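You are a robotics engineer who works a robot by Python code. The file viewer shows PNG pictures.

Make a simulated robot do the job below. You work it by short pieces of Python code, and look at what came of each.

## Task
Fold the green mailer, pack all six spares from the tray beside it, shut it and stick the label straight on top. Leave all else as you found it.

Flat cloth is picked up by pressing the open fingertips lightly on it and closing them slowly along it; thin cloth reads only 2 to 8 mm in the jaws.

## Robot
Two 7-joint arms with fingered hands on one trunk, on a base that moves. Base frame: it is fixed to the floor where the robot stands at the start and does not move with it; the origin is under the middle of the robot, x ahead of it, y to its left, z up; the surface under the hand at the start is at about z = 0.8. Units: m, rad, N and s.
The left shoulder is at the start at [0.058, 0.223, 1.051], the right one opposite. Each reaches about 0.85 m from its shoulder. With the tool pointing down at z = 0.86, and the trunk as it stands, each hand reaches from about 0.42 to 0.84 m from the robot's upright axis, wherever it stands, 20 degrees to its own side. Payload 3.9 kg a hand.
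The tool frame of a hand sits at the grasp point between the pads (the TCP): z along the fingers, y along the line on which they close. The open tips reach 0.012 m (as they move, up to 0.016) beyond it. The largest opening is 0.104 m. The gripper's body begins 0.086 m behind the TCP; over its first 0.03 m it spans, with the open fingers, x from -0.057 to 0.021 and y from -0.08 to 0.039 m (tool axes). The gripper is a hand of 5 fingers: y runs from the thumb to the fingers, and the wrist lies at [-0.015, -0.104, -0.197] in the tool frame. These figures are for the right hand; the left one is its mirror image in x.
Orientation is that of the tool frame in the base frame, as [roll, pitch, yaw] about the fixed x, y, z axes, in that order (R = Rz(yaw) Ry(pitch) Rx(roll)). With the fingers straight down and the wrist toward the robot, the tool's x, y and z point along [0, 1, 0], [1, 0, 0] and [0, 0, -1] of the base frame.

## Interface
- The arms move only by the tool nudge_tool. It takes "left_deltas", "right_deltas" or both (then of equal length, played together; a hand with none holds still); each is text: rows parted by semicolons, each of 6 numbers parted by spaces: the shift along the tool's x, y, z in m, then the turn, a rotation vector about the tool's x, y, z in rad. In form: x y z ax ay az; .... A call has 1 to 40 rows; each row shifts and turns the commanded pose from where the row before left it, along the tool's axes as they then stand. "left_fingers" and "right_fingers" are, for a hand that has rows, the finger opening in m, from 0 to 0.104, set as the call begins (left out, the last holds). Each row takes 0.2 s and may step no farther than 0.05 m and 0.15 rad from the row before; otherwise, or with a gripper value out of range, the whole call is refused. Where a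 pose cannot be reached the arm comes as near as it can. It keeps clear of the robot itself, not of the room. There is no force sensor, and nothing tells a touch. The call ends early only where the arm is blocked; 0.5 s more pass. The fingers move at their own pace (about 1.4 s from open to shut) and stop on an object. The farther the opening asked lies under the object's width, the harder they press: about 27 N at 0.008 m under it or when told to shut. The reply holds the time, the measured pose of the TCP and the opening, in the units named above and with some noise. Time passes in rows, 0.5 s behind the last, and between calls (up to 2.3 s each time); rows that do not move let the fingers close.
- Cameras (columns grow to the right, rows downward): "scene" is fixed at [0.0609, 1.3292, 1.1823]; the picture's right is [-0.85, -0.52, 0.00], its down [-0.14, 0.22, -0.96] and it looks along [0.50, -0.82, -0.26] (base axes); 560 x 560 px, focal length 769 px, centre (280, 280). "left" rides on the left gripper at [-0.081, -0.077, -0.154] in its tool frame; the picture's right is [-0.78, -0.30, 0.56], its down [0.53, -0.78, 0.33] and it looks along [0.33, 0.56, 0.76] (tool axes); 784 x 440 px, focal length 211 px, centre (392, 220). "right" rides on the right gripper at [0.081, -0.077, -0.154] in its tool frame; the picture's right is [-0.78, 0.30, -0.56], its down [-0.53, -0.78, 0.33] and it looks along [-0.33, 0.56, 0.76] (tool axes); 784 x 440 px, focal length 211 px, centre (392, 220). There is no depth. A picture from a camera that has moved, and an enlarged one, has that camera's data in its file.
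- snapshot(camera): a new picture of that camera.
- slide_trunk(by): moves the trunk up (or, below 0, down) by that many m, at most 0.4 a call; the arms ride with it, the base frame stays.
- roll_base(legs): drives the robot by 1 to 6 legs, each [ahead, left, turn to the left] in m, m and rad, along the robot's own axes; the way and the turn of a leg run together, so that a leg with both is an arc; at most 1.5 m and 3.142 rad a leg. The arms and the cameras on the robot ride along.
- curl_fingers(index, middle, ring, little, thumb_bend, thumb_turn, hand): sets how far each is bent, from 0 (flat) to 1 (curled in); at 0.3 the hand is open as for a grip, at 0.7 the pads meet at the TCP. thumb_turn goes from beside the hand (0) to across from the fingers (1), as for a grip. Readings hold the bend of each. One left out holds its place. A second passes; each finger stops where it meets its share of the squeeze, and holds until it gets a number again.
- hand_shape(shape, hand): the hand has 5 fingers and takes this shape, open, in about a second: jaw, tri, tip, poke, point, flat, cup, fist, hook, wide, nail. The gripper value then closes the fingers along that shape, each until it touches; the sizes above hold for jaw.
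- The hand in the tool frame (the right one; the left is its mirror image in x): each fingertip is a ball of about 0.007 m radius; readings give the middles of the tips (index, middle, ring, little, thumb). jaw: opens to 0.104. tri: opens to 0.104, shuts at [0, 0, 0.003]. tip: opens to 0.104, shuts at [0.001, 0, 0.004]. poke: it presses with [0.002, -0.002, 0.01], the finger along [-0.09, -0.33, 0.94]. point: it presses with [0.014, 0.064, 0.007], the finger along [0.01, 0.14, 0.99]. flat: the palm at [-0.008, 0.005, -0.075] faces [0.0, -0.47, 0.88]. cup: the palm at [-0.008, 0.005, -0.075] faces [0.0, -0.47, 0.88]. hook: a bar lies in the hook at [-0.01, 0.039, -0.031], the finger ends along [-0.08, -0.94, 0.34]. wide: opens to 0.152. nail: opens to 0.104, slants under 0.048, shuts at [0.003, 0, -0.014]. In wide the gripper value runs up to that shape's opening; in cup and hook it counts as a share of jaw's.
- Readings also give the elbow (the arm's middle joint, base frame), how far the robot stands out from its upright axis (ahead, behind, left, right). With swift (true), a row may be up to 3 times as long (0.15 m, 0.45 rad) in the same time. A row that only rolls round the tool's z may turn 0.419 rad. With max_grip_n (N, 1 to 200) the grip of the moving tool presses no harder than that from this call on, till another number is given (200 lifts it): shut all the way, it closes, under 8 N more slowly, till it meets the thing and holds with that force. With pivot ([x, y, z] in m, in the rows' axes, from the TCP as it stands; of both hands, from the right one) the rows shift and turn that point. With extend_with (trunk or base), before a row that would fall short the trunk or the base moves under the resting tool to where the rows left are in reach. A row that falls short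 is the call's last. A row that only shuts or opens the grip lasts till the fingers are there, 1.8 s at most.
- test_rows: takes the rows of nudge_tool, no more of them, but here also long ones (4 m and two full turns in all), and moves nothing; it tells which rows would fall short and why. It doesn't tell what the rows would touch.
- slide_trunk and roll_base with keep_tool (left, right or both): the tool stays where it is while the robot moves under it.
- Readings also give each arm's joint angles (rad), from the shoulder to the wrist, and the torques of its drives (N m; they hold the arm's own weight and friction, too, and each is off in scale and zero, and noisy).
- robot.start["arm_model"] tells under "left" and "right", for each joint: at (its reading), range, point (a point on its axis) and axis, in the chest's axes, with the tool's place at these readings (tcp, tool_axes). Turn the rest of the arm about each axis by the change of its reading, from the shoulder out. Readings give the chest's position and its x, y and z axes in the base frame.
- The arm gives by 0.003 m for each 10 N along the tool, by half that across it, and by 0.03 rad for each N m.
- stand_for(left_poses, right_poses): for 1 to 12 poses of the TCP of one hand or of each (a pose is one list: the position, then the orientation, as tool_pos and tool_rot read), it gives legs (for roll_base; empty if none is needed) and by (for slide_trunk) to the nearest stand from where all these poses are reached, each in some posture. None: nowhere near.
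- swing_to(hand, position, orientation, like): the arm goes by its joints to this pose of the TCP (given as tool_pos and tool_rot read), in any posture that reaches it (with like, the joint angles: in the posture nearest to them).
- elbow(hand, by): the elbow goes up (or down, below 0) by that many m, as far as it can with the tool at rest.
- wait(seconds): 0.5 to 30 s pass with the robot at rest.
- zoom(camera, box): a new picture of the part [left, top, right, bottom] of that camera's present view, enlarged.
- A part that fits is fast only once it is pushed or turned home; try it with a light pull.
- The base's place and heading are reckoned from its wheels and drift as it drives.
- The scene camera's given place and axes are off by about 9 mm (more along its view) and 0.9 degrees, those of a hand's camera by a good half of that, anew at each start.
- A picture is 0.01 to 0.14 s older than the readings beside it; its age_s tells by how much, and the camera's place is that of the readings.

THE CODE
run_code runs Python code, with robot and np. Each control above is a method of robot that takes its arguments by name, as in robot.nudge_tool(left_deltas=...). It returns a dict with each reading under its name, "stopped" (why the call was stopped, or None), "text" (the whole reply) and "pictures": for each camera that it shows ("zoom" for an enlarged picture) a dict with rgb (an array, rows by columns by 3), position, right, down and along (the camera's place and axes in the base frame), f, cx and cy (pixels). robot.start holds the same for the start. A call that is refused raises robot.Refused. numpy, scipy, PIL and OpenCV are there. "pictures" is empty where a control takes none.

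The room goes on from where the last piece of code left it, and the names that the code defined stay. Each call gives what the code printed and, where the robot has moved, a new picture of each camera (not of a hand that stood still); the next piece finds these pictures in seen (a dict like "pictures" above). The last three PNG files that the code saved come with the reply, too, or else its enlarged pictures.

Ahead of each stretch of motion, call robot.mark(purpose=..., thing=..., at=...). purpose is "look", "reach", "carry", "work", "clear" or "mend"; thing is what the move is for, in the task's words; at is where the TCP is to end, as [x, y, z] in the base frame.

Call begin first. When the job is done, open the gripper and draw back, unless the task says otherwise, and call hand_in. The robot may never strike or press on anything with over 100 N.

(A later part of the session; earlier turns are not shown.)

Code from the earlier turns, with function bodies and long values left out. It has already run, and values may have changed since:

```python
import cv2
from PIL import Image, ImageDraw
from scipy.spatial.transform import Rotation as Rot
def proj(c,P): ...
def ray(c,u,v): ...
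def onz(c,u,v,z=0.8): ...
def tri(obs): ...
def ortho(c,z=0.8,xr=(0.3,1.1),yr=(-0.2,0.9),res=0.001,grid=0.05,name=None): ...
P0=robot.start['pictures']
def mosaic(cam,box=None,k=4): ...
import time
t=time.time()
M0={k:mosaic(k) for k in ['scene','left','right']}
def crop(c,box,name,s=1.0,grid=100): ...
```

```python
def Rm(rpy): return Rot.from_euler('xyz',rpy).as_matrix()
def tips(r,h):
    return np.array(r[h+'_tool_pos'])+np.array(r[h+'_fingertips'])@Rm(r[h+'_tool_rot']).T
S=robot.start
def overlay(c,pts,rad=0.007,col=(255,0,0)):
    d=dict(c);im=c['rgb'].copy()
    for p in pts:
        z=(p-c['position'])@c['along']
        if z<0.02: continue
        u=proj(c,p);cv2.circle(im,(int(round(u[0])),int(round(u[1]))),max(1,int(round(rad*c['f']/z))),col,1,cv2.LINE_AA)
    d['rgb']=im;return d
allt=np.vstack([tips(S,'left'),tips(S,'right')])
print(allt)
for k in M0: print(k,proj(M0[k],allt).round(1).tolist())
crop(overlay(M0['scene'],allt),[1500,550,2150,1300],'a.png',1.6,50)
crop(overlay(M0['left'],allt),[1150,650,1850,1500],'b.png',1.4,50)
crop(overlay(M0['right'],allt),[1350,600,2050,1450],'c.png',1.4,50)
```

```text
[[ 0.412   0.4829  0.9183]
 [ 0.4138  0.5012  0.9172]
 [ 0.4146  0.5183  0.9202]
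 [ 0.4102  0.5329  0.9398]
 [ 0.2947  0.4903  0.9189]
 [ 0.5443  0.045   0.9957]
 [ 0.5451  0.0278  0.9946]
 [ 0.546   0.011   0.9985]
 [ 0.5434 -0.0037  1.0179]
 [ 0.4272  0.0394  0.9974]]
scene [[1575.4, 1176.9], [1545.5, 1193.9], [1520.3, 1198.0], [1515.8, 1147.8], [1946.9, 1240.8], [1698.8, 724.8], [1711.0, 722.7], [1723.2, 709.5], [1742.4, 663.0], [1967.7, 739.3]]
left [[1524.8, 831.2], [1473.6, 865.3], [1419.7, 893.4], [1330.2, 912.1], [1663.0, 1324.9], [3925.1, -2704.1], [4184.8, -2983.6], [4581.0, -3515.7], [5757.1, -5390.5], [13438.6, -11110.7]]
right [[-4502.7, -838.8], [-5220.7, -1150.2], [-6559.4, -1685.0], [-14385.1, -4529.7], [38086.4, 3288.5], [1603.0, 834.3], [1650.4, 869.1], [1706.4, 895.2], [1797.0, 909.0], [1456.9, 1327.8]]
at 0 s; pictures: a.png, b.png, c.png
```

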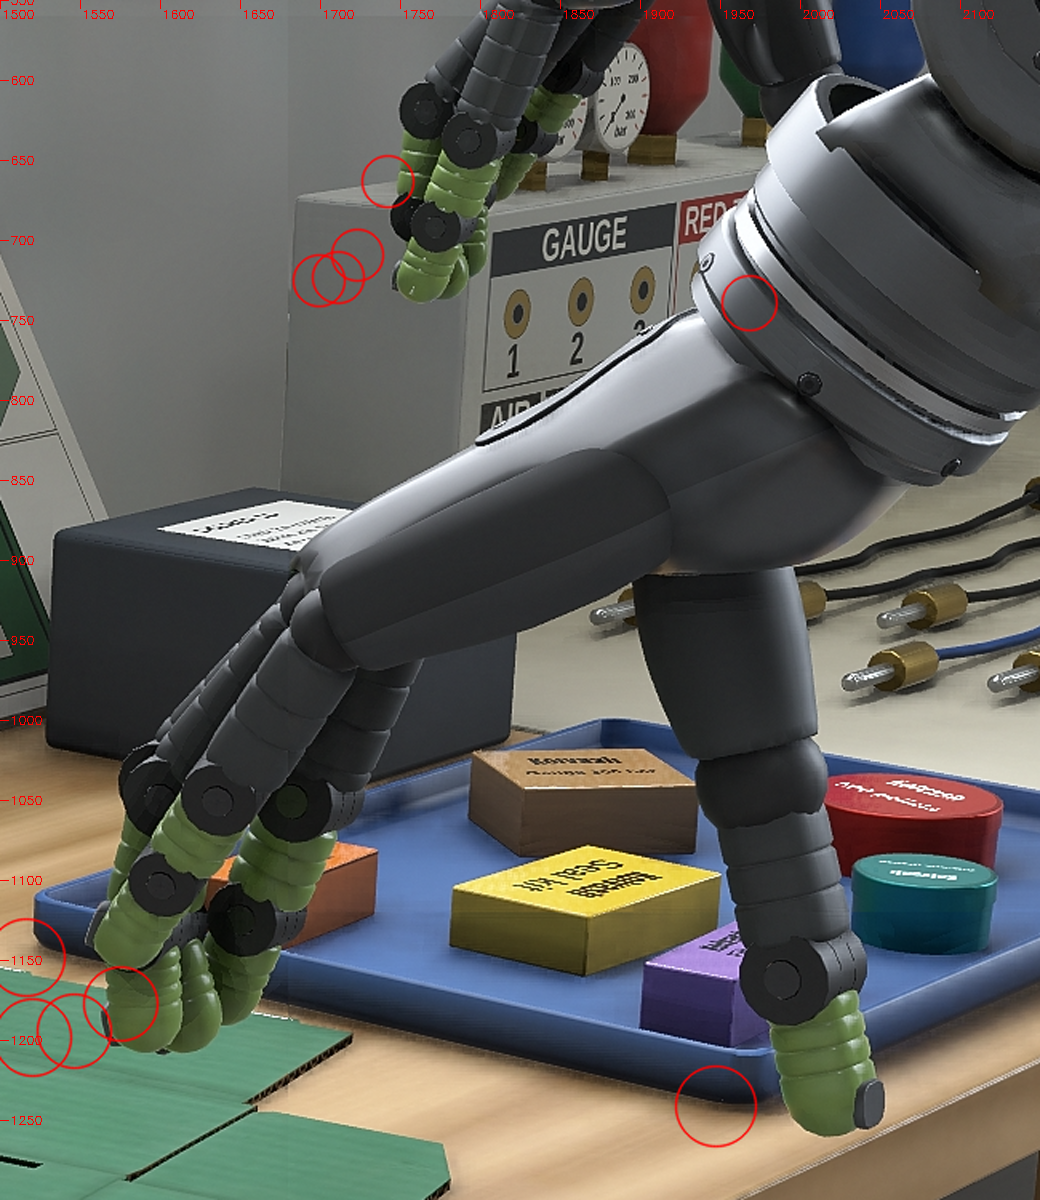

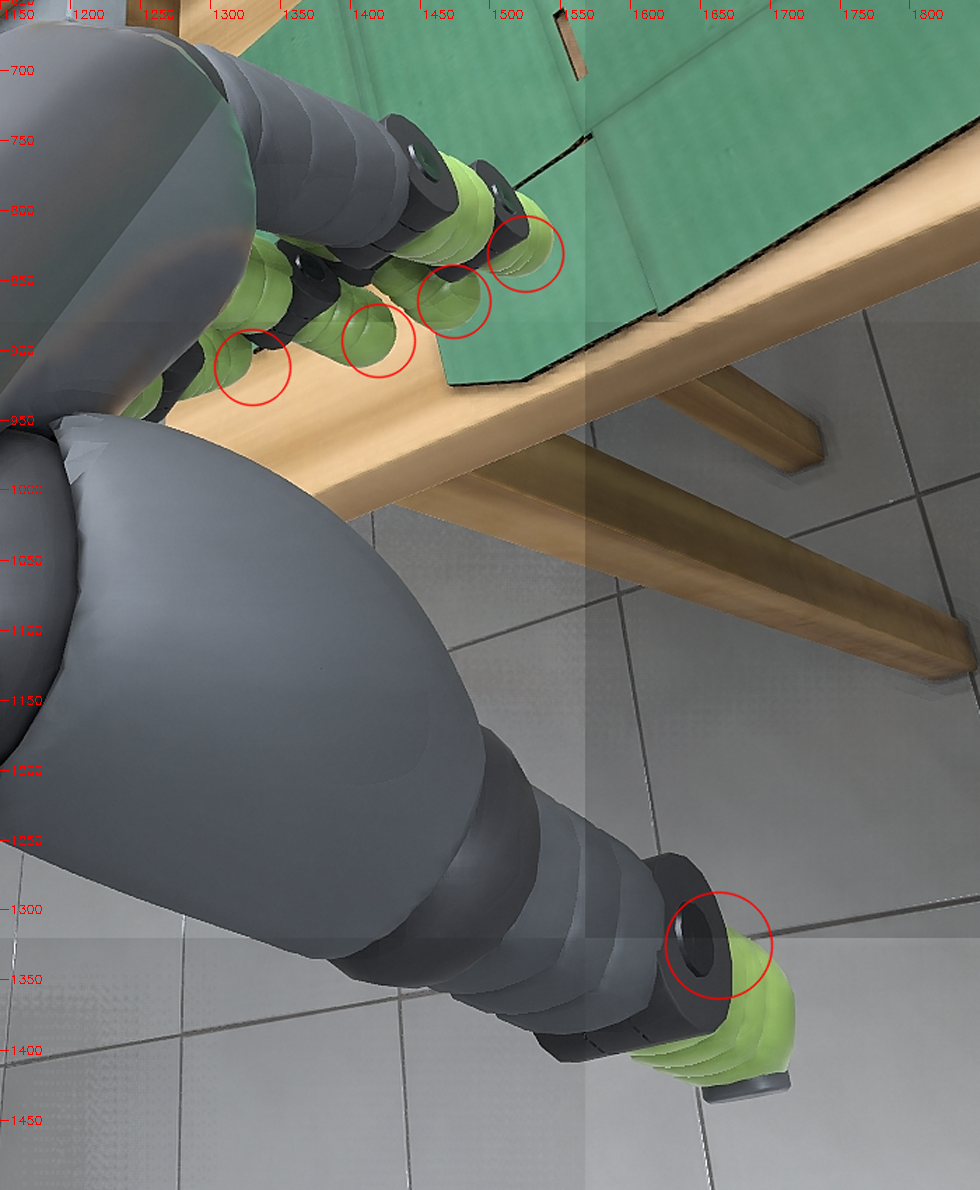

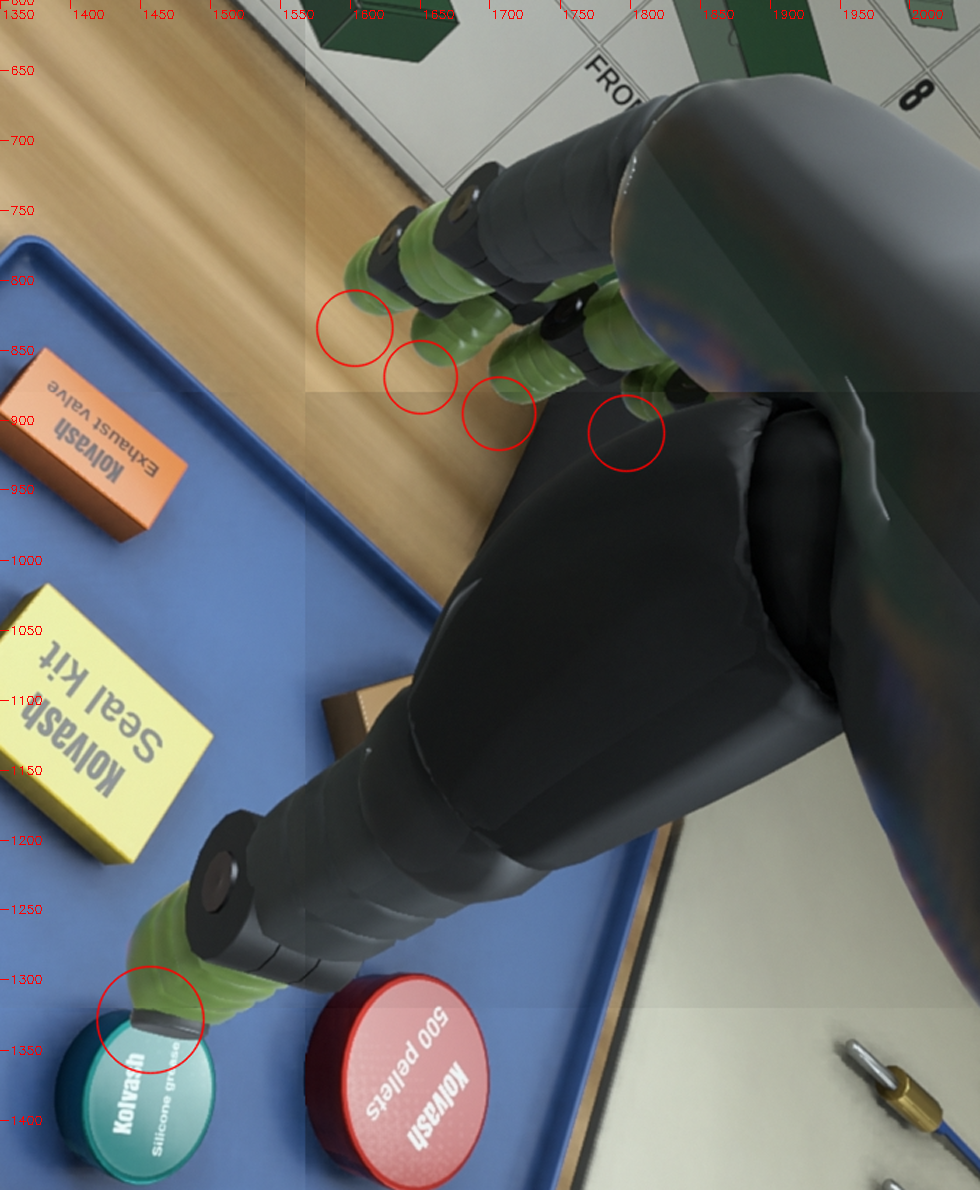

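```python
from scipy.optimize import least_squares
CAL={k:np.zeros(6) for k in ['scene','left','right']}
def corr(c,k,p=None):
    p=CAL[k] if p is None else p
    A=np.stack([c['right'],c['down'],c['along']],1)
    U,_,Vt=np.linalg.svd(A);A=U@Vt
    B=A@Rot.from_rotvec(p[3:]).as_matrix()
    d=dict(c);d['position']=c['position']+A@p[:3];d['right'],d['down'],d['along']=B.T
    return d
F={ # scene, left, right crop px
'A':((1428,214),(1318,258),(810,937)),
'B':((1431,237),(1249,348),(686,926)),
'C':((1395,272),(1076,473),(487,848)),
'D':((880,111),(800,20),(1252,521)),
'E':((604,72),None,(1355,375)),
'F':((1081,94),None,(1329,696)),
'G':((1370,146),None,(1148,927)),
'H':((58,260),(175,424),None),
'I':((296,348),(184,562),None),
'J':((930,522),(271,924),None),
'K':((1098,461),(421,874),None),
'srf':((1139,221),(851,319),(797,617)),
'srb':((963,186),(739,232),(968,501)),
'slf':((823,386),(357,682),None),
'slb':((631,338),(317,574),None)}
off={'scene':(350,1050),'left':(1200,0),'right':(0,0)}
OBS=[]
for n,t in F.items():
    for k,u in zip(['scene','left','right'],t):
        if u: OBS.append((n,k,M0[k],np.array(u)+off[k]+0.5))
TL,TR=tips(S,'left'),tips(S,'right')
FIX=[('scene',M0['scene'],TL[4],(2016,1231),5),('scene',M0['scene'],TL[2],(1590.6,1184.4),5),('scene',M0['scene'],TL[1],(1615.6,1185),5),('scene',M0['scene'],TL[0],(1640.6,1168.7),5),('scene',M0['scene'],TL[3],(1581,1134),5),
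('scene',M0['scene'],TR[0],(1764,723),4),('scene',M0['scene'],TR[1],(1777,721),4),
('left',M0['left'],TL[0],(1520,823),5),('left',M0['left'],TL[1],(1469,863),5),('left',M0['left'],TL[2],(1408.6,889),5),('left',M0['left'],TL[3],(1307,907),6),('left',M0['left'],TL[4],(1677,1378.6),8),
('right',M0['right'],TR[0],(1621,798.6),5),('right',M0['right'],TR[1],(1669,837),5),('right',M0['right'],TR[2],(1724,863),5),('right',M0['right'],TR[3],(1817,878.6),6),('right',M0['right'],TR[4],(1481,1287),8)]
names=list(F)
def resid(x):
    cal={k:x[6*i:6*i+6] for i,k in enumerate(CAL)}
    pts={n:x[18+3*i:21+3*i] for i,n in enumerate(names)}
    r=[]
    for n,k,c,u in OBS: r+=list((proj(corr(c,k,cal[k]),pts[n])-u)/1.5)
    for k,c,p,u,s in FIX: r+=list((proj(corr(c,k,cal[k]),p)-u)/s)
    for k in CAL:
        s=1 if k=='scene' else 0.6
        r+=list(cal[k]/(s*np.array([.009,.009,.015,.016,.016,.016])))
    return np.array(r)
x0=np.concatenate([np.zeros(18)]+[tri([(c,*u) for m,k,c,u in OBS if m==n])[0] for n in names])
sol=least_squares(resid,x0,x_scale=0.01)
cov=np.linalg.inv(sol.jac.T@sol.jac);sd=np.sqrt(np.diag(cov))
for i,k in enumerate(CAL): print(k,sol.x[6*i:6*i+6],sd[6*i:6*i+6])
for i,n in enumerate(names): print(n,sol.x[18+3*i:21+3*i],sd[18+3*i:21+3*i])
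print(sol.fun.round(1))
for i,k in enumerate(CAL): CAL[k]=sol.x[6*i:6*i+6].copy()
```

```text
scene [-0.006   0.0078  0.0051  0.0033 -0.0145 -0.0112] [0.003  0.003  0.0053 0.0031 0.0029 0.0051]
left [-0.0004  0.0011  0.018  -0.0003  0.0008 -0.0046] [0.0012 0.0011 0.0013 0.0046 0.0052 0.0026]
right [-0.0053  0.0089  0.0024  0.0007  0.0042 -0.0044] [0.0015 0.0014 0.0016 0.0057 0.0057 0.0031]
A [0.4672 0.2023 0.8029] [0.0011 0.0012 0.0013]
B [0.4555 0.2279 0.8025] [0.0011 0.0012 0.0012]
C [0.4523 0.2746 0.8022] [0.0011 0.0012 0.0012]
D [0.725  0.1917 0.8026] [0.0019 0.0013 0.002 ]
E [0.8656 0.2042 0.8021] [0.0028 0.0016 0.0026]
F [0.6636 0.1163 0.8026] [0.0018 0.0013 0.0019]
G [0.5226 0.1225 0.8025] [0.0013 0.0011 0.0015]
H [0.8785 0.5415 0.8024] [0.0029 0.0018 0.0028]
I [0.7413 0.5653 0.8027] [0.0021 0.0016 0.0022]
J [0.4831 0.5763 0.8027] [0.001  0.0012 0.0012]
K [0.4621 0.5054 0.8027] [0.001  0.001  0.0011]
srf [0.5586 0.2741 0.8029] [0.0012 0.0011 0.0013]
srb [0.6394 0.2706 0.8027] [0.0015 0.0011 0.0016]
slf [0.5685 0.4976 0.8031] [0.0013 0.0011 0.0014]
slb [0.6494 0.494  0.8028] [0.0016 0.0012 0.0017]
[-0.9  0.1  0.2 -0.2 -0.3  0.4  0.5 -0.  -0.2  0.   0.1 -0.1  0.2 -0.4 -0.2  0.3  0.2  0.1 -0.1  0.   0.4  0.1  0.  -0.4  0.1  0.2  0.1 -0.2 -0.2 -0.2 -0.1
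  0.3 -0.1 -0.1 -0.   0.1  0.1  0.3 -0.4 -0.4 -0.1 -0.3  0.4  0.4 -0.3 -0.3  0.4  0.5 -0.1 -0.1  0.1  0.2  0.2  0.3  0.  -0.1  0.  -0.2  0.3  0.1 -0.4 -0.1
  0.1  0.1  0.   0.  -0.1 -0.1  0.1  0.2 -0.2 -0.3  0.8  0.7 -0.6  0.6 -0.6 -0.2  0.4 -0.2  0.6  0.5  0.3 -0.4  0.1 -0.3  0.4 -0.2 -0.5 -0.8 -0.2  0.1  0.4
  0.3 -0.3 -0.2 -0.   0.3 -0.2 -0.1  0.   0.1 -0.1 -0.4 -0.2 -0.1 -0.7  0.9  0.3  0.2 -0.9 -0.7 -0.1  0.2  2.  -0.   0.1 -0.5 -1.   1.6  0.3  0.1  0.4 -0.5]
at 0 s; pictures: none, as the robot has not moved
```

```python
def orthoF(c,O,ang,z,ar,br,res=0.0005,grid=0.02,name=None):
    # frame: a = ahead, b = left
    xs=np.arange(ar[1],ar[0],-res)-res/2;ys=np.arange(br[1],br[0],-res)-res/2
    A,B=np.meshgrid(xs,ys,indexing='ij')
    X=O[0]+A*np.cos(ang)-B*np.sin(ang);Y=O[1]+A*np.sin(ang)+B*np.cos(ang)
    P=np.stack([X,Y,np.full_like(X,z)],-1)
    uv=proj(c,P).astype(np.float32)
    uv[((P-c['position'])@c['along'])<=0.01]=-10
    im=cv2.remap(np.ascontiguousarray(c['rgb']),uv[...,0]-0.5,uv[...,1]-0.5,cv2.INTER_CUBIC)
    if grid:
        ov=im.copy()
        for x in np.arange(np.ceil(ar[0]/grid)*grid,ar[1],grid):
            r=int(round((ar[1]-x)/res));cv2.line(ov,(0,r),(im.shape[1],r),(255,255,255),1)
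            for t in (im,ov): cv2.putText(t,'%.0f'%(x*1000),(2,r-2),0,0.4,(255,0,0),1)
        for y in np.arange(np.ceil(br[0]/grid)*grid,br[1],grid):
            q=int(round((br[1]-y)/res));cv2.line(ov,(q,0),(q,im.shape[0]),(255,255,255),1)
            for t in (im,ov): cv2.putText(t,'%.0f'%(y*1000),(q+2,12),0,0.35,(255,0,0),1)
        im=cv2.addWeighted(im,0.85,ov,0.15,0)
    if name: Image.fromarray(im).save(name)
    return im
BO=np.array([0.604,0.3841]);BA=np.radians(-2.54)
for k in M0: orthoF(corr(M0[k],k),BO,BA,0.8028,(-0.2,0.4),(-0.32,0.32),name='o_%s.png'%k)
```

```text
at 0 s; pictures: o_scene.png, o_left.png, o_right.png
```

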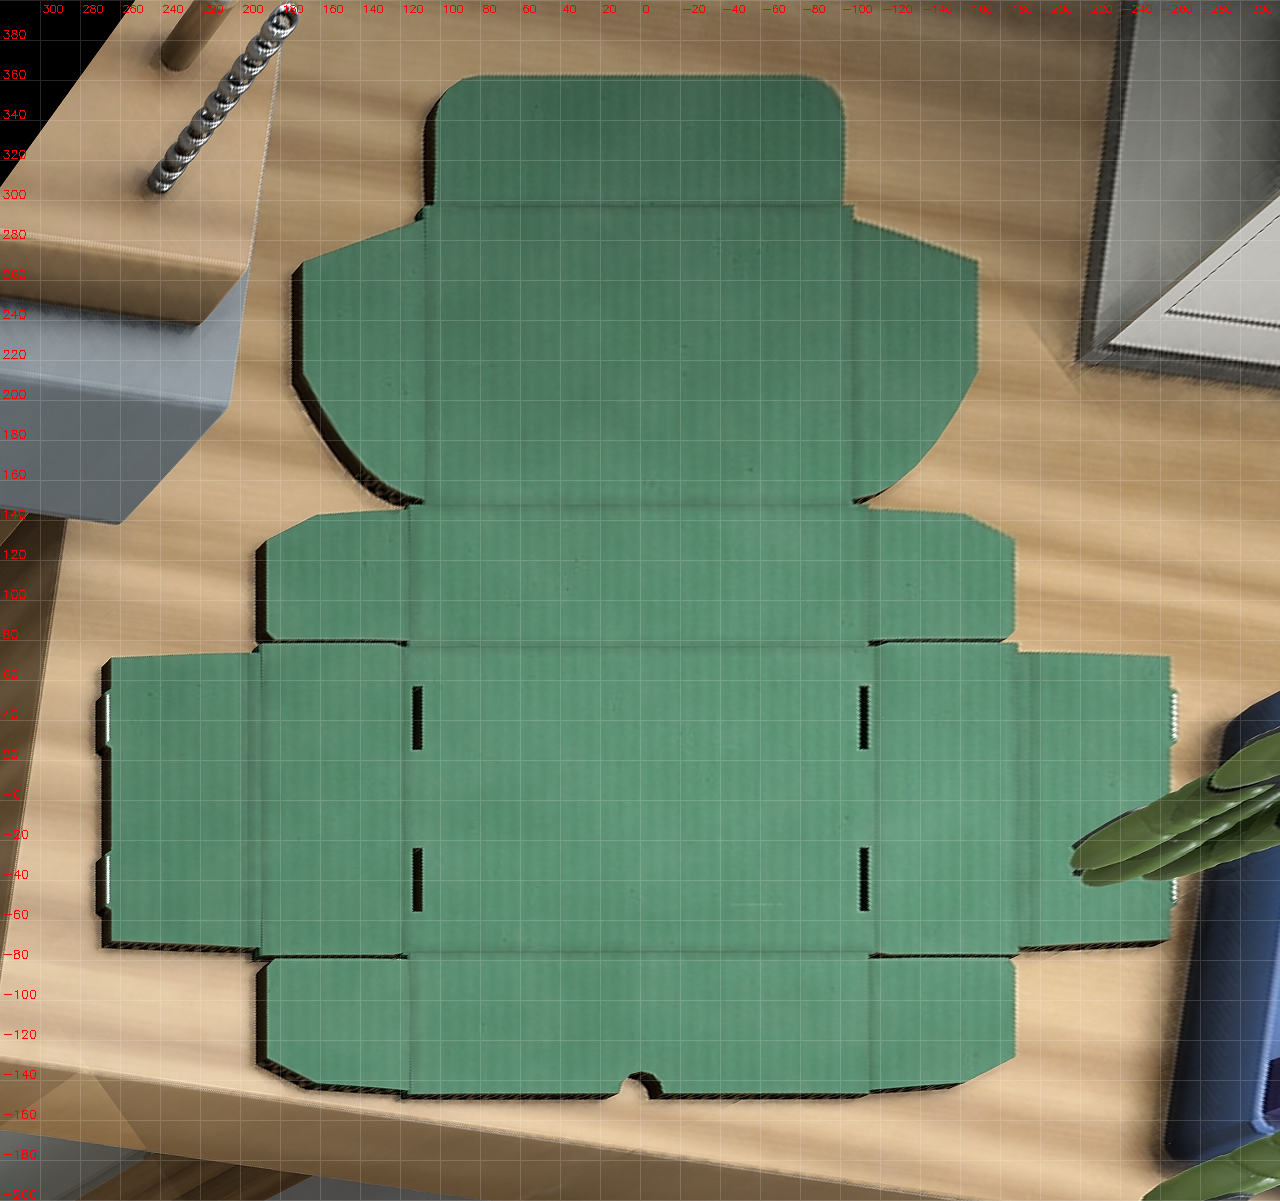

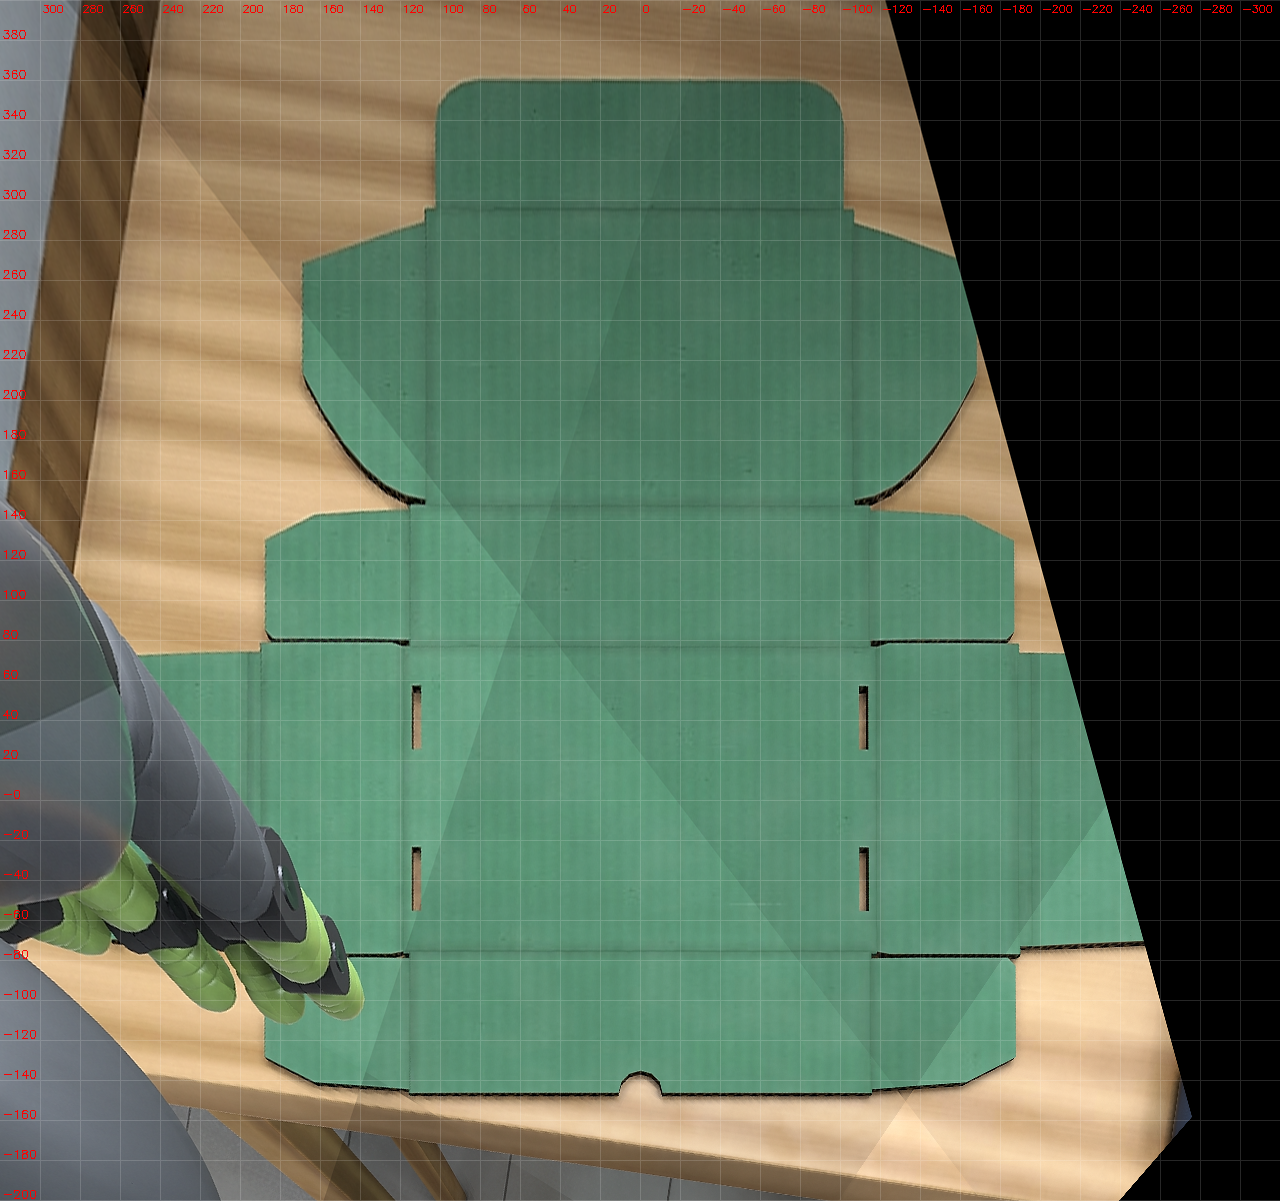

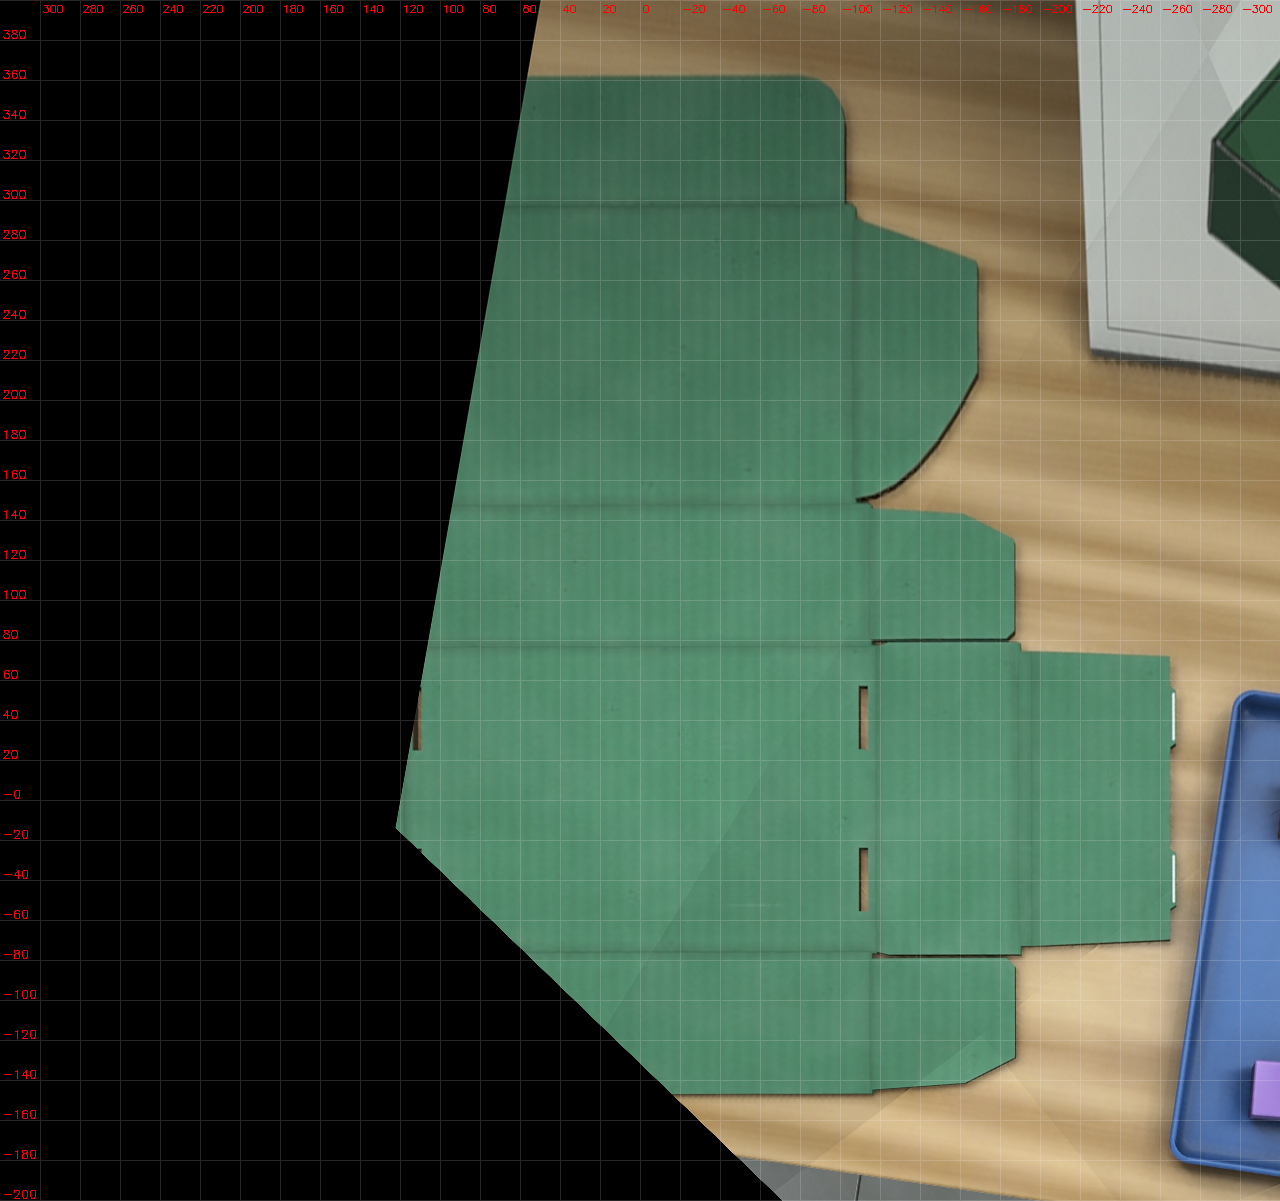

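```python
C0={k:corr(M0[k],k) for k in M0}
ortho(C0['right'],z=0.815,xr=(0.28,0.9),yr=(-0.4,0.2),res=0.0006,name='a.png')
Image.fromarray(cv2.resize(M0['scene']['rgb'],(1120,1120),interpolation=cv2.INTER_AREA)).save('b.png')
a=ortho(C0['left'],z=0.0,xr=(-0.5,1.3),yr=(-0.8,1.2),res=0.003,grid=0.2)
b=ortho(C0['right'],z=0.0,xr=(-0.5,1.3),yr=(-0.8,1.2),res=0.003,grid=0.2)
Image.fromarray(np.hstack([a,b])).save('c.png')
```

```text
at 0 s; pictures: a.png, b.png, c.png
```

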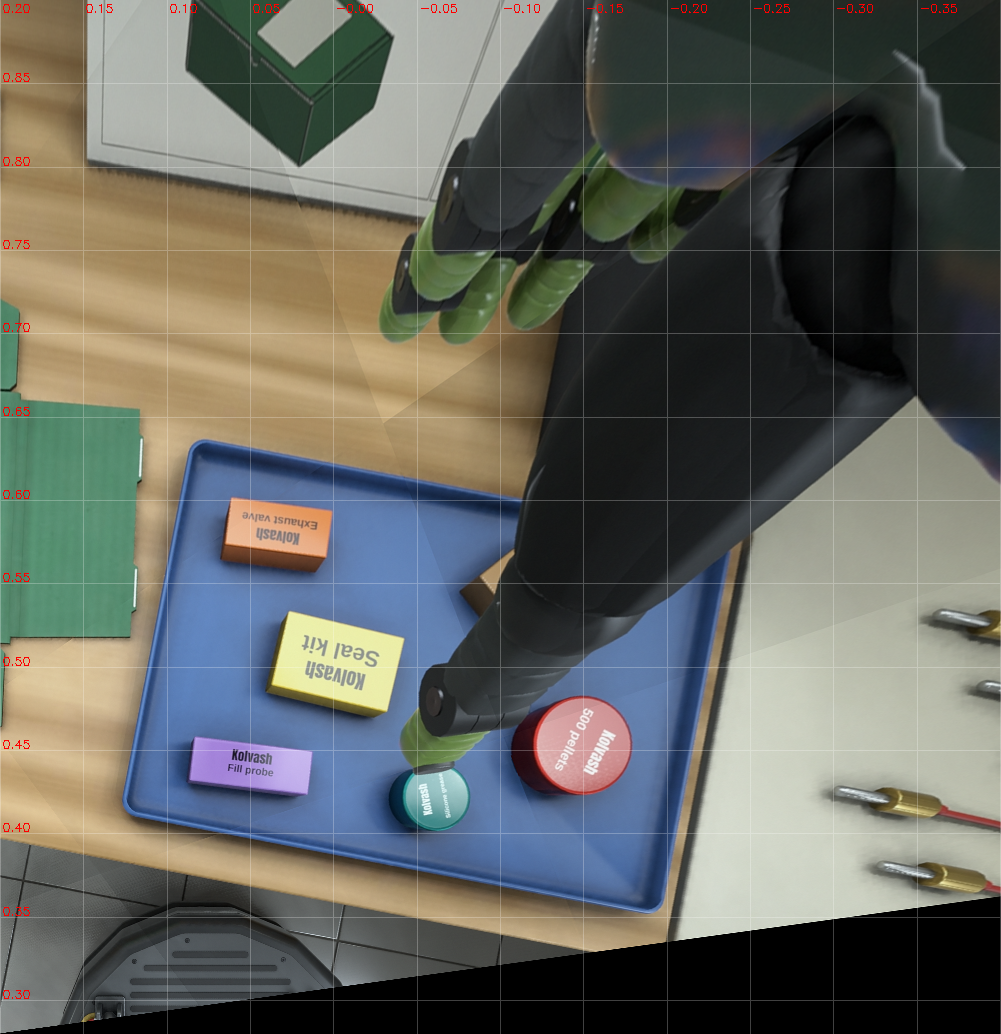

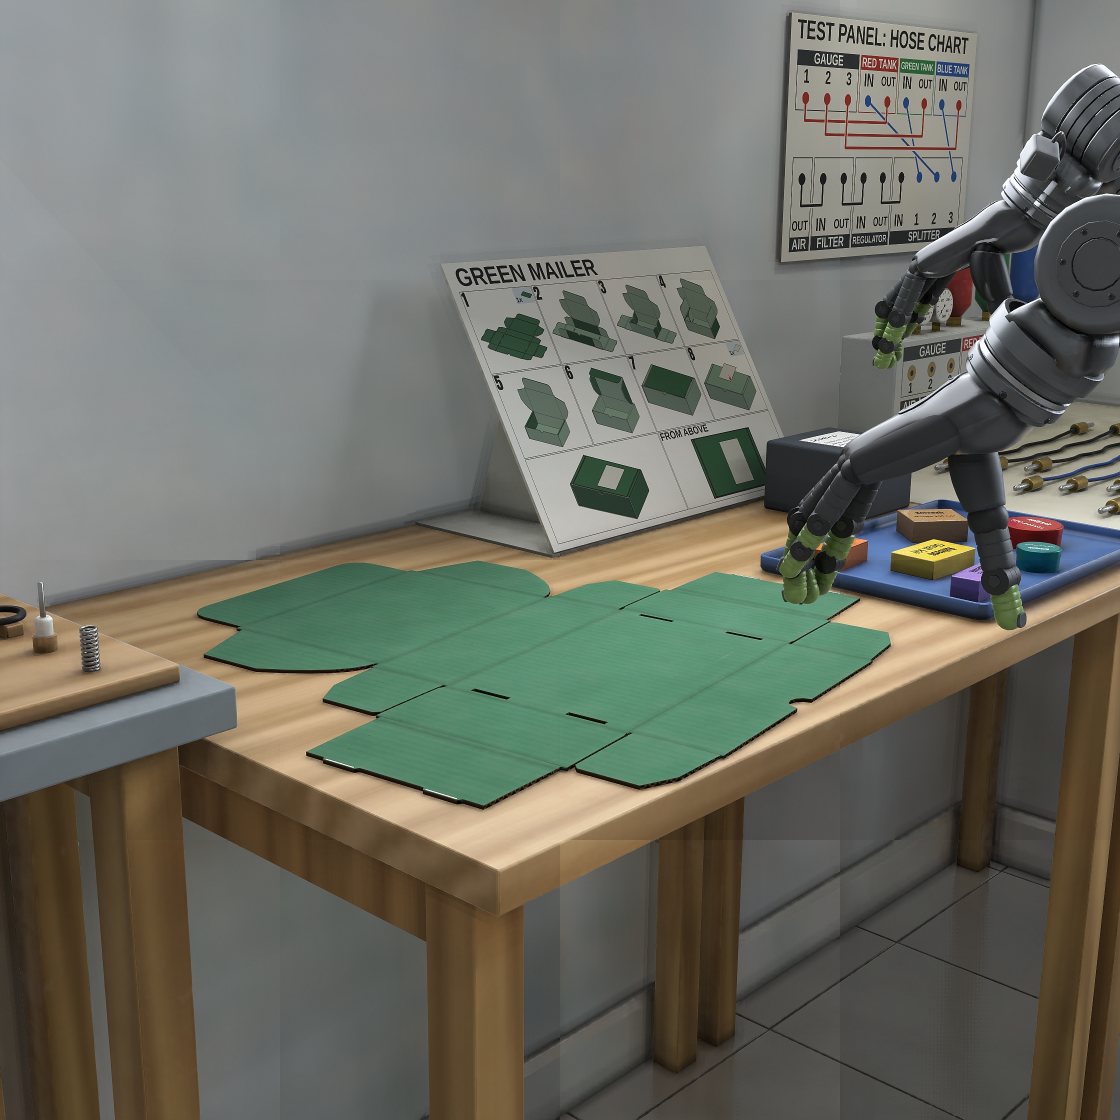

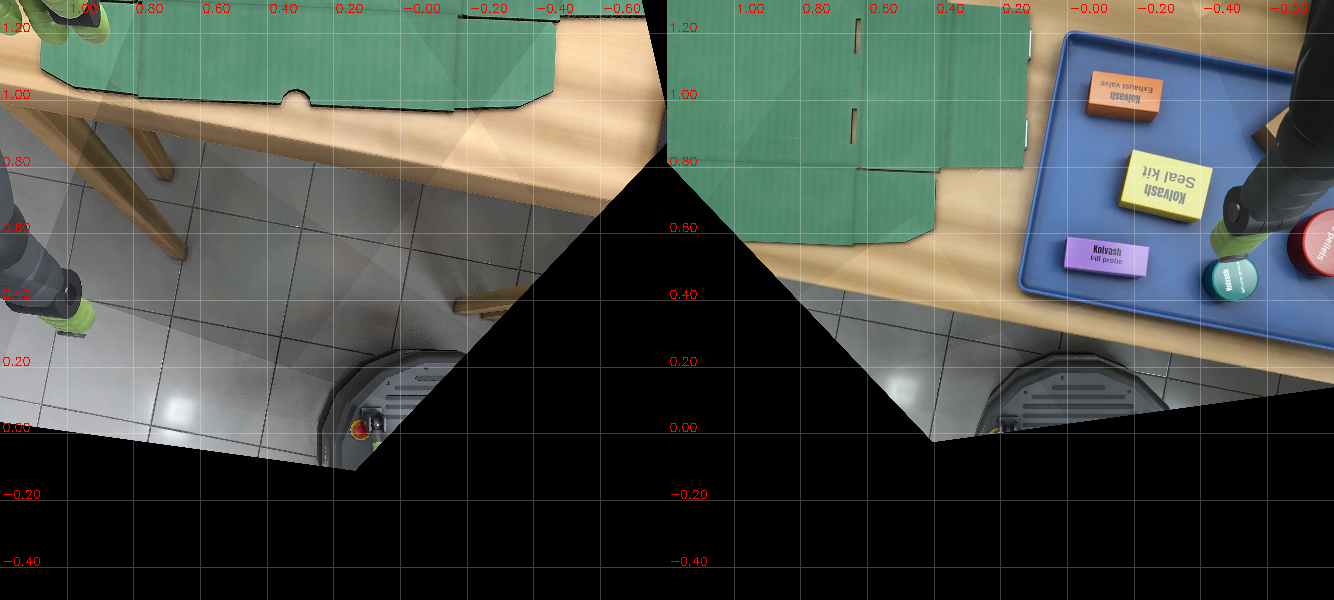

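```python
def totool(r,h,p): return (np.asarray(p)-np.array(r[h+'_tool_pos']))@Rm(r[h+'_tool_rot'])
def on_toolx(c,r,h,u,v,x):
    R=Rm(r[h+'_tool_rot']);o=totool(r,h,c['position']);d=ray(c,u,v)@R
    return o+d*(x-o[0])/d[0]
sc=lambda u,v:(1500+u/1.6,550+v/1.6)
for n,uv,x in [('lit mcp',(322,622),0.046),('lit pip',(210,797),0.053),('lit dip',(157,883),0.051),('lit tip',(130,935),0.043),
               ('th cmc',(715,590),0.0),('th mcp',(760,790),0.0),('th ip',(783,978),0.009),('th tip',(826,1090),0.0),('nail low',(868,1130),0.0),('nail top',(870,1080),0.0),
               ('flange a',(695,290),0.015),('flange b',(945,485),0.015),('back mid',(480,440),0.015),('knuckle',(310,540),0.02),('palm low',(360,668),0.05),('palm heel',(800,560),0.04),
               ('idx pip',(290,800),0.001),('idx dip',(235,915),0.001)]:
    print(n,on_toolx(C0['scene'],S,'left',*sc(*uv),x))
for n,uv,x in [('R idx pip',(470,140),0.016),('R idx dip',(437,228),0.014),('R idx tip',(423,277),0.006)]:
    print(n,on_toolx(C0['scene'],S,'right',*sc(*uv),x))
lc=lambda u,v:(1150+u/1.4,650+v/1.4)
rc=lambda u,v:(1350+u/1.4,600+v/1.4)
for n,a,b in [('idx pip',(470,140),(463,203)),('idx dip',(437,228),(393,243))]:
    p,e=tri([(C0['scene'],*sc(*a)),(C0['right'],*rc(*b))]);print(n,totool(S,'right',p),e)
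for n,uv,x in [('th ip',(220,880),0.009)]:
    print(n,on_toolx(C0['right'],S,'right',*rc(*uv),x))
# table corners
print('table corner',onz(C0['scene'],998,1740,0.8),onz(C0['scene'],2240,1185,0.8),onz(C0['scene'],400,1478,0.8))
crop(M0['left'],[700,250,1400,950],'a.png',1.5,50)
crop(M0['scene'],[1650,80,2240,800],'b.png',1.5,50)
```

```text
lit mcp [ 0.046   0.0227 -0.0817]
lit pip [ 0.053   0.0389 -0.0497]
lit dip [ 0.051   0.0489 -0.0322]
lit tip [ 0.043   0.0571 -0.0196]
th cmc [ 0.     -0.0314 -0.0858]
th mcp [ 0.     -0.0421 -0.0512]
th ip [ 0.009  -0.0514 -0.0205]
th tip [ 0.     -0.058   0.0012]
nail low [ 0.     -0.066   0.0072]
nail top [ 0.     -0.0656 -0.002 ]
flange a [ 0.015  -0.0285 -0.1398]
flange b [ 0.015  -0.0732 -0.1108]
back mid [ 0.015   0.0076 -0.1106]
knuckle [ 0.02    0.036  -0.0906]
palm low [ 0.05    0.0138 -0.0754]
palm heel [ 0.04   -0.0573 -0.1004]
idx pip [ 0.001   0.0447 -0.0377]
idx dip [ 0.001   0.0543 -0.0142]
R idx pip [ 0.016   0.0436 -0.0353]
R idx dip [ 0.014   0.0521 -0.011 ]
R idx tip [0.006  0.0581 0.0036]
idx pip [ 0.0158  0.0439 -0.0355] [0.0003620786599155769, 0.0003620786599154647]
idx dip [ 0.0126  0.0529 -0.0111] [0.0003910153645492913, 0.00039101536454917783]
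th ip [ 0.009  -0.0528 -0.0174]
table corner [0.4942 0.7101 0.8   ] [ 0.3417 -0.0293  0.8   ] [0.7635 0.6612 0.8   ]
at 0 s; pictures: a.png, b.png
```

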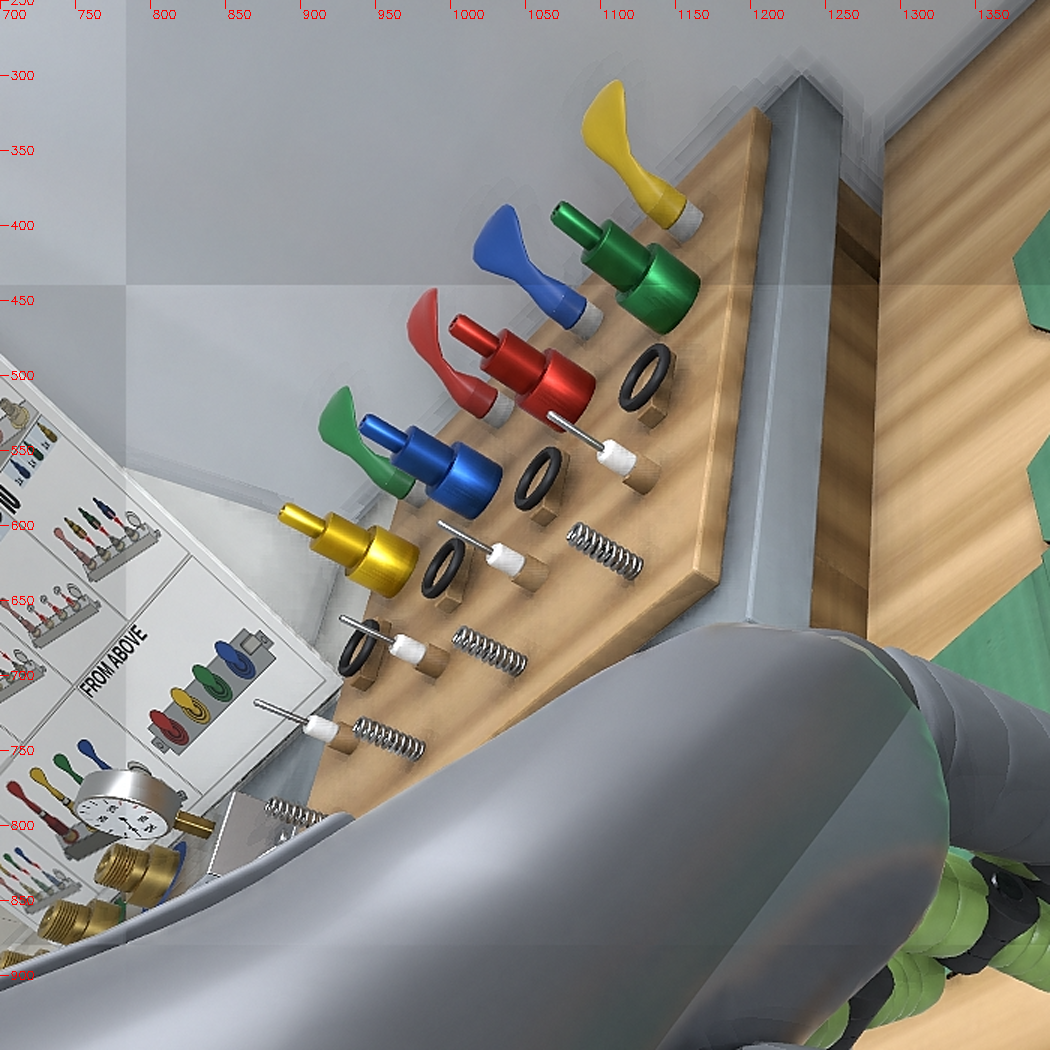

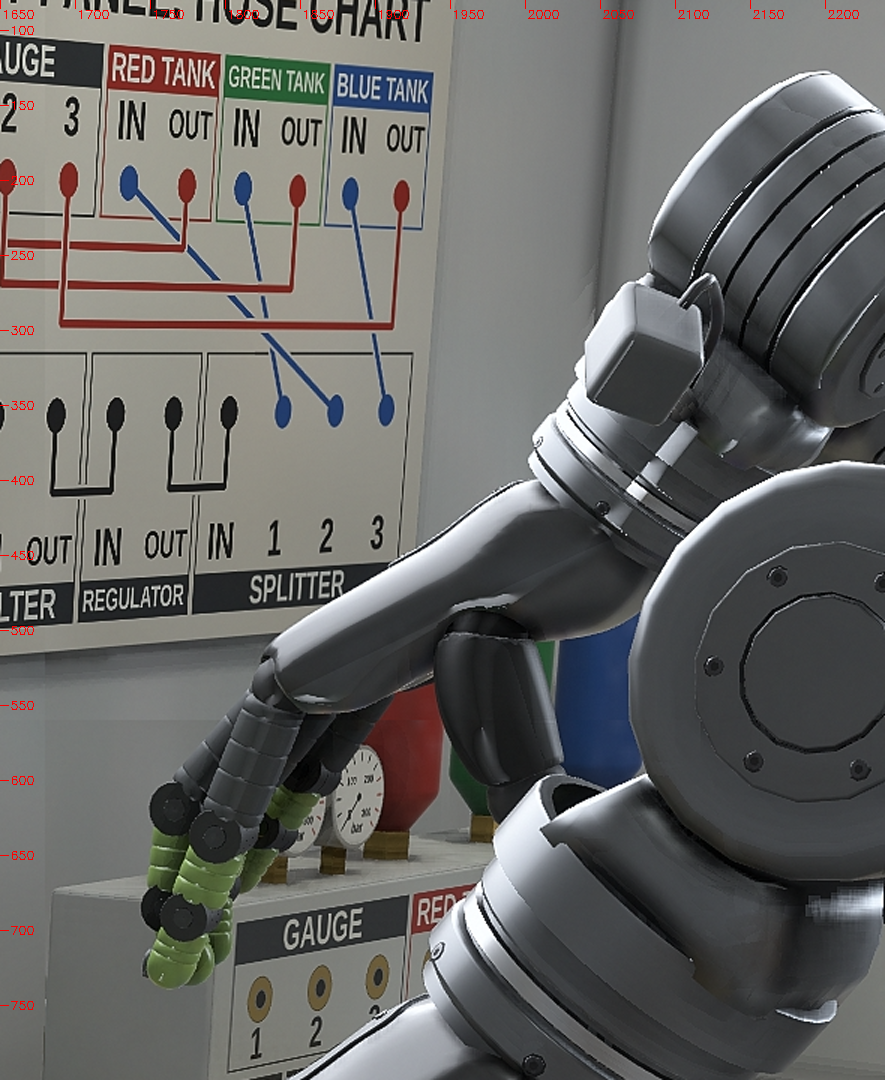

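```python
z1=robot.zoom(camera='scene',box=[485,285,525,325])['pictures']['zoom']
z2=robot.zoom(camera='scene',box=[385,268,425,308])['pictures']['zoom']
z3=robot.zoom(camera='left',box=[370,305,470,361])['pictures']['zoom']
```

```text
at 0 s; pictures: 059_zoom.png, 060_zoom.png, 061_zoom.png
```

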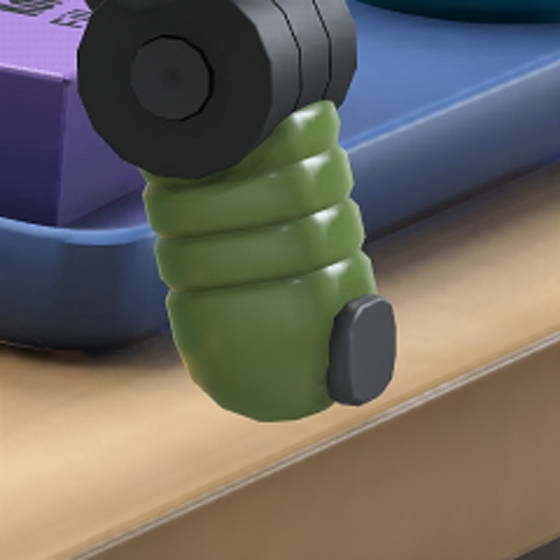

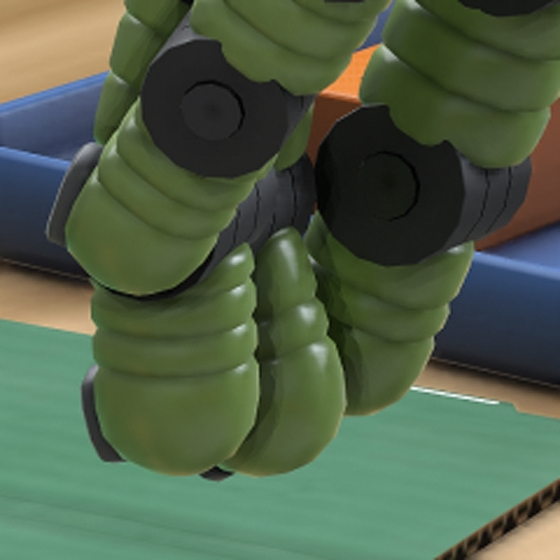

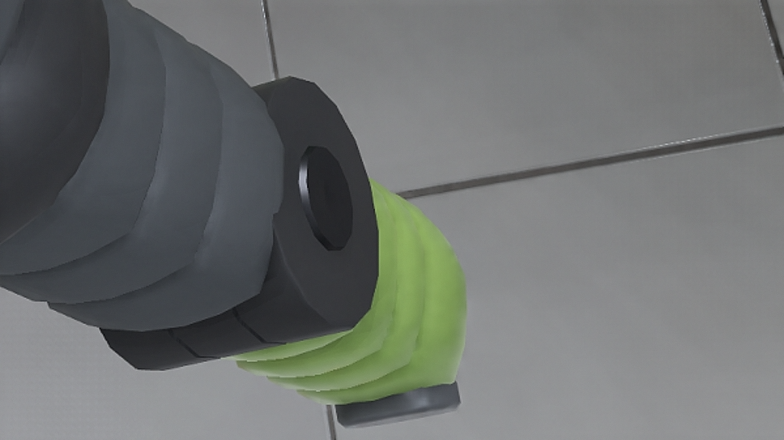

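```python
AM=robot.start['arm_model']
def skew(a): return np.array([[0,-a[2],a[1]],[a[2],0,-a[0]],[-a[1],a[0],0]])
def rodr(a,t):
    K=skew(a);return np.eye(3)+np.sin(t)*K+(1-np.cos(t))*K@K
KM={}
for h in AM:
    m=AM[h];ax=np.array(m['axis']);ax/=np.linalg.norm(ax,axis=1)[:,None]
    U,_,Vt=np.linalg.svd(np.array(m['tool_axes']).T)
    KM[h]=dict(at=np.array(m['at']),rng=np.array(m['range']),pt=np.array(m['point']),ax=ax,tcp=np.array(m['tcp']),R=U@Vt)
def chest(r): 
    U,_,Vt=np.linalg.svd(np.array(r['chest axes']).T);return np.array(r['chest position']),U@Vt
def fk(h,q,ch):
    m=KM[h];R=ch[1].copy();p=ch[0].copy();pts=[];axs=[]
    for i in range(7):
        pts.append(R@m['pt'][i]+p);axs.append(R@m['ax'][i])
        Ri=rodr(m['ax'][i],q[i]-m['at'][i]);p=p+R@(m['pt'][i]-Ri@m['pt'][i]);R=R@Ri
    return R@m['tcp']+p,R@m['R'],np.array(pts),np.array(axs)
for h in KM:
    p,R,pts,axs=fk(h,S[h+'_joint angles'],chest(S));print(h,p,Rot.from_matrix(R).as_euler('xyz'));print(pts)
    print('upper',np.linalg.norm(pts[3]-pts[1]),'fore',np.linalg.norm(pts[5]-pts[3]))
def ik(h,P,Rt,ch,q0,it=80,null=0.15):
    m=KM[h];q=np.array(q0,float);lo,hi=m['rng'].T;mid=(lo+hi)/2;half=(hi-lo)/2
    for k in range(it):
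        p,R,pts,axs=fk(h,q,ch)
        e=np.concatenate([P-p,0.3*Rot.from_matrix(Rt@R.T).as_rotvec()])
        J=np.vstack([np.cross(axs,p-pts).T,0.3*axs.T])
        Ji=J.T@np.linalg.inv(J@J.T+1e-4*np.eye(6))
        dq=Ji@e
        if k<it-10:
            s=(q-mid)/half;dq+=(np.eye(7)-Ji@J)@(-null*s**5*2)
        elif np.linalg.norm(e)<1e-5: break
        n=np.abs(dq).max()
        if n>0.3: dq*=0.3/n
        q=np.clip(q+dq,lo+0.01,hi-0.01)
    p,R,pts,axs=fk(h,q,ch)
    err=np.linalg.norm(P-p)+0.3*Rot.from_matrix(Rt@R.T).magnitude()
    return q,err,float(np.min(np.minimum(q-lo,hi-q))),pts
r=robot.snapshot(camera='scene');print(r.keys());print(r['text'])
print(robot.test_rows(left_deltas='0 0 0 0 0 0')['text'])
p,e=tri([(C0['scene'],356,1335),(C0['left'],1164.7,628.7)]);print('board corner',p,e)
for z in (0.85,0.86,0.87,0.88): print(z,onz(C0['scene'],470,1374,z),onz(C0['left'],1199,660,z),onz(C0['left'],1234,302,z))
```

```text
left [0.3535 0.4876 0.9226] [3.1416 0.0003 1.5687]
[[0.0581 0.1537 1.0504]
 [0.0581 0.2232 1.0504]
 [0.0494 0.3078 1.0011]
 [0.0432 0.5134 0.8976]
 [0.1131 0.5229 0.9669]
 [0.249  0.5029 1.1198]
 [0.2821 0.5028 1.0759]]
upper 0.3282686256521774 fore 0.3029924401083529
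right [0.4861 0.0357 0.9987] [-3.1408 -0.0016  1.5702]
[[ 0.0581 -0.1533  1.0503]
 [ 0.058  -0.2228  1.0504]
 [ 0.1547 -0.2396  1.0575]
 [ 0.3826 -0.2603  1.082 ]
 [ 0.3958 -0.1704  1.1205]
 [ 0.3818  0.0204  1.1961]
 [ 0.4149  0.0204  1.1521]]
upper 0.32825689633424115 fore 0.30308635741089585
dict_keys(['stopped', 'text', 'taken', 'pictures'])
taken
every row is in reach
left fingertips at the last pose, as now bent (base frame): [[0.411, 0.483, 0.92], [0.412, 0.5, 0.919], [0.413, 0.517, 0.923], [0.41, 0.532, 0.942], [0.294, 0.489, 0.921]]
board corner [0.7509 0.6886 0.8602] [0.0007801752125546889, 0.0007801752125545663]
0.85 [0.7148 0.6764 0.85  ] [0.7172 0.6744 0.85  ] [1.0938 0.6002 0.85  ]
0.86 [0.6948 0.6966 0.86  ] [0.6968 0.6621 0.86  ] [1.0555 0.5915 0.86  ]
0.87 [0.6748 0.7168 0.87  ] [0.6764 0.6499 0.87  ] [1.0173 0.5827 0.87  ]
0.88 [0.6548 0.737  0.88  ] [0.656  0.6376 0.88  ] [0.979  0.5739 0.88  ]
at 0 s; pictures: scene
```

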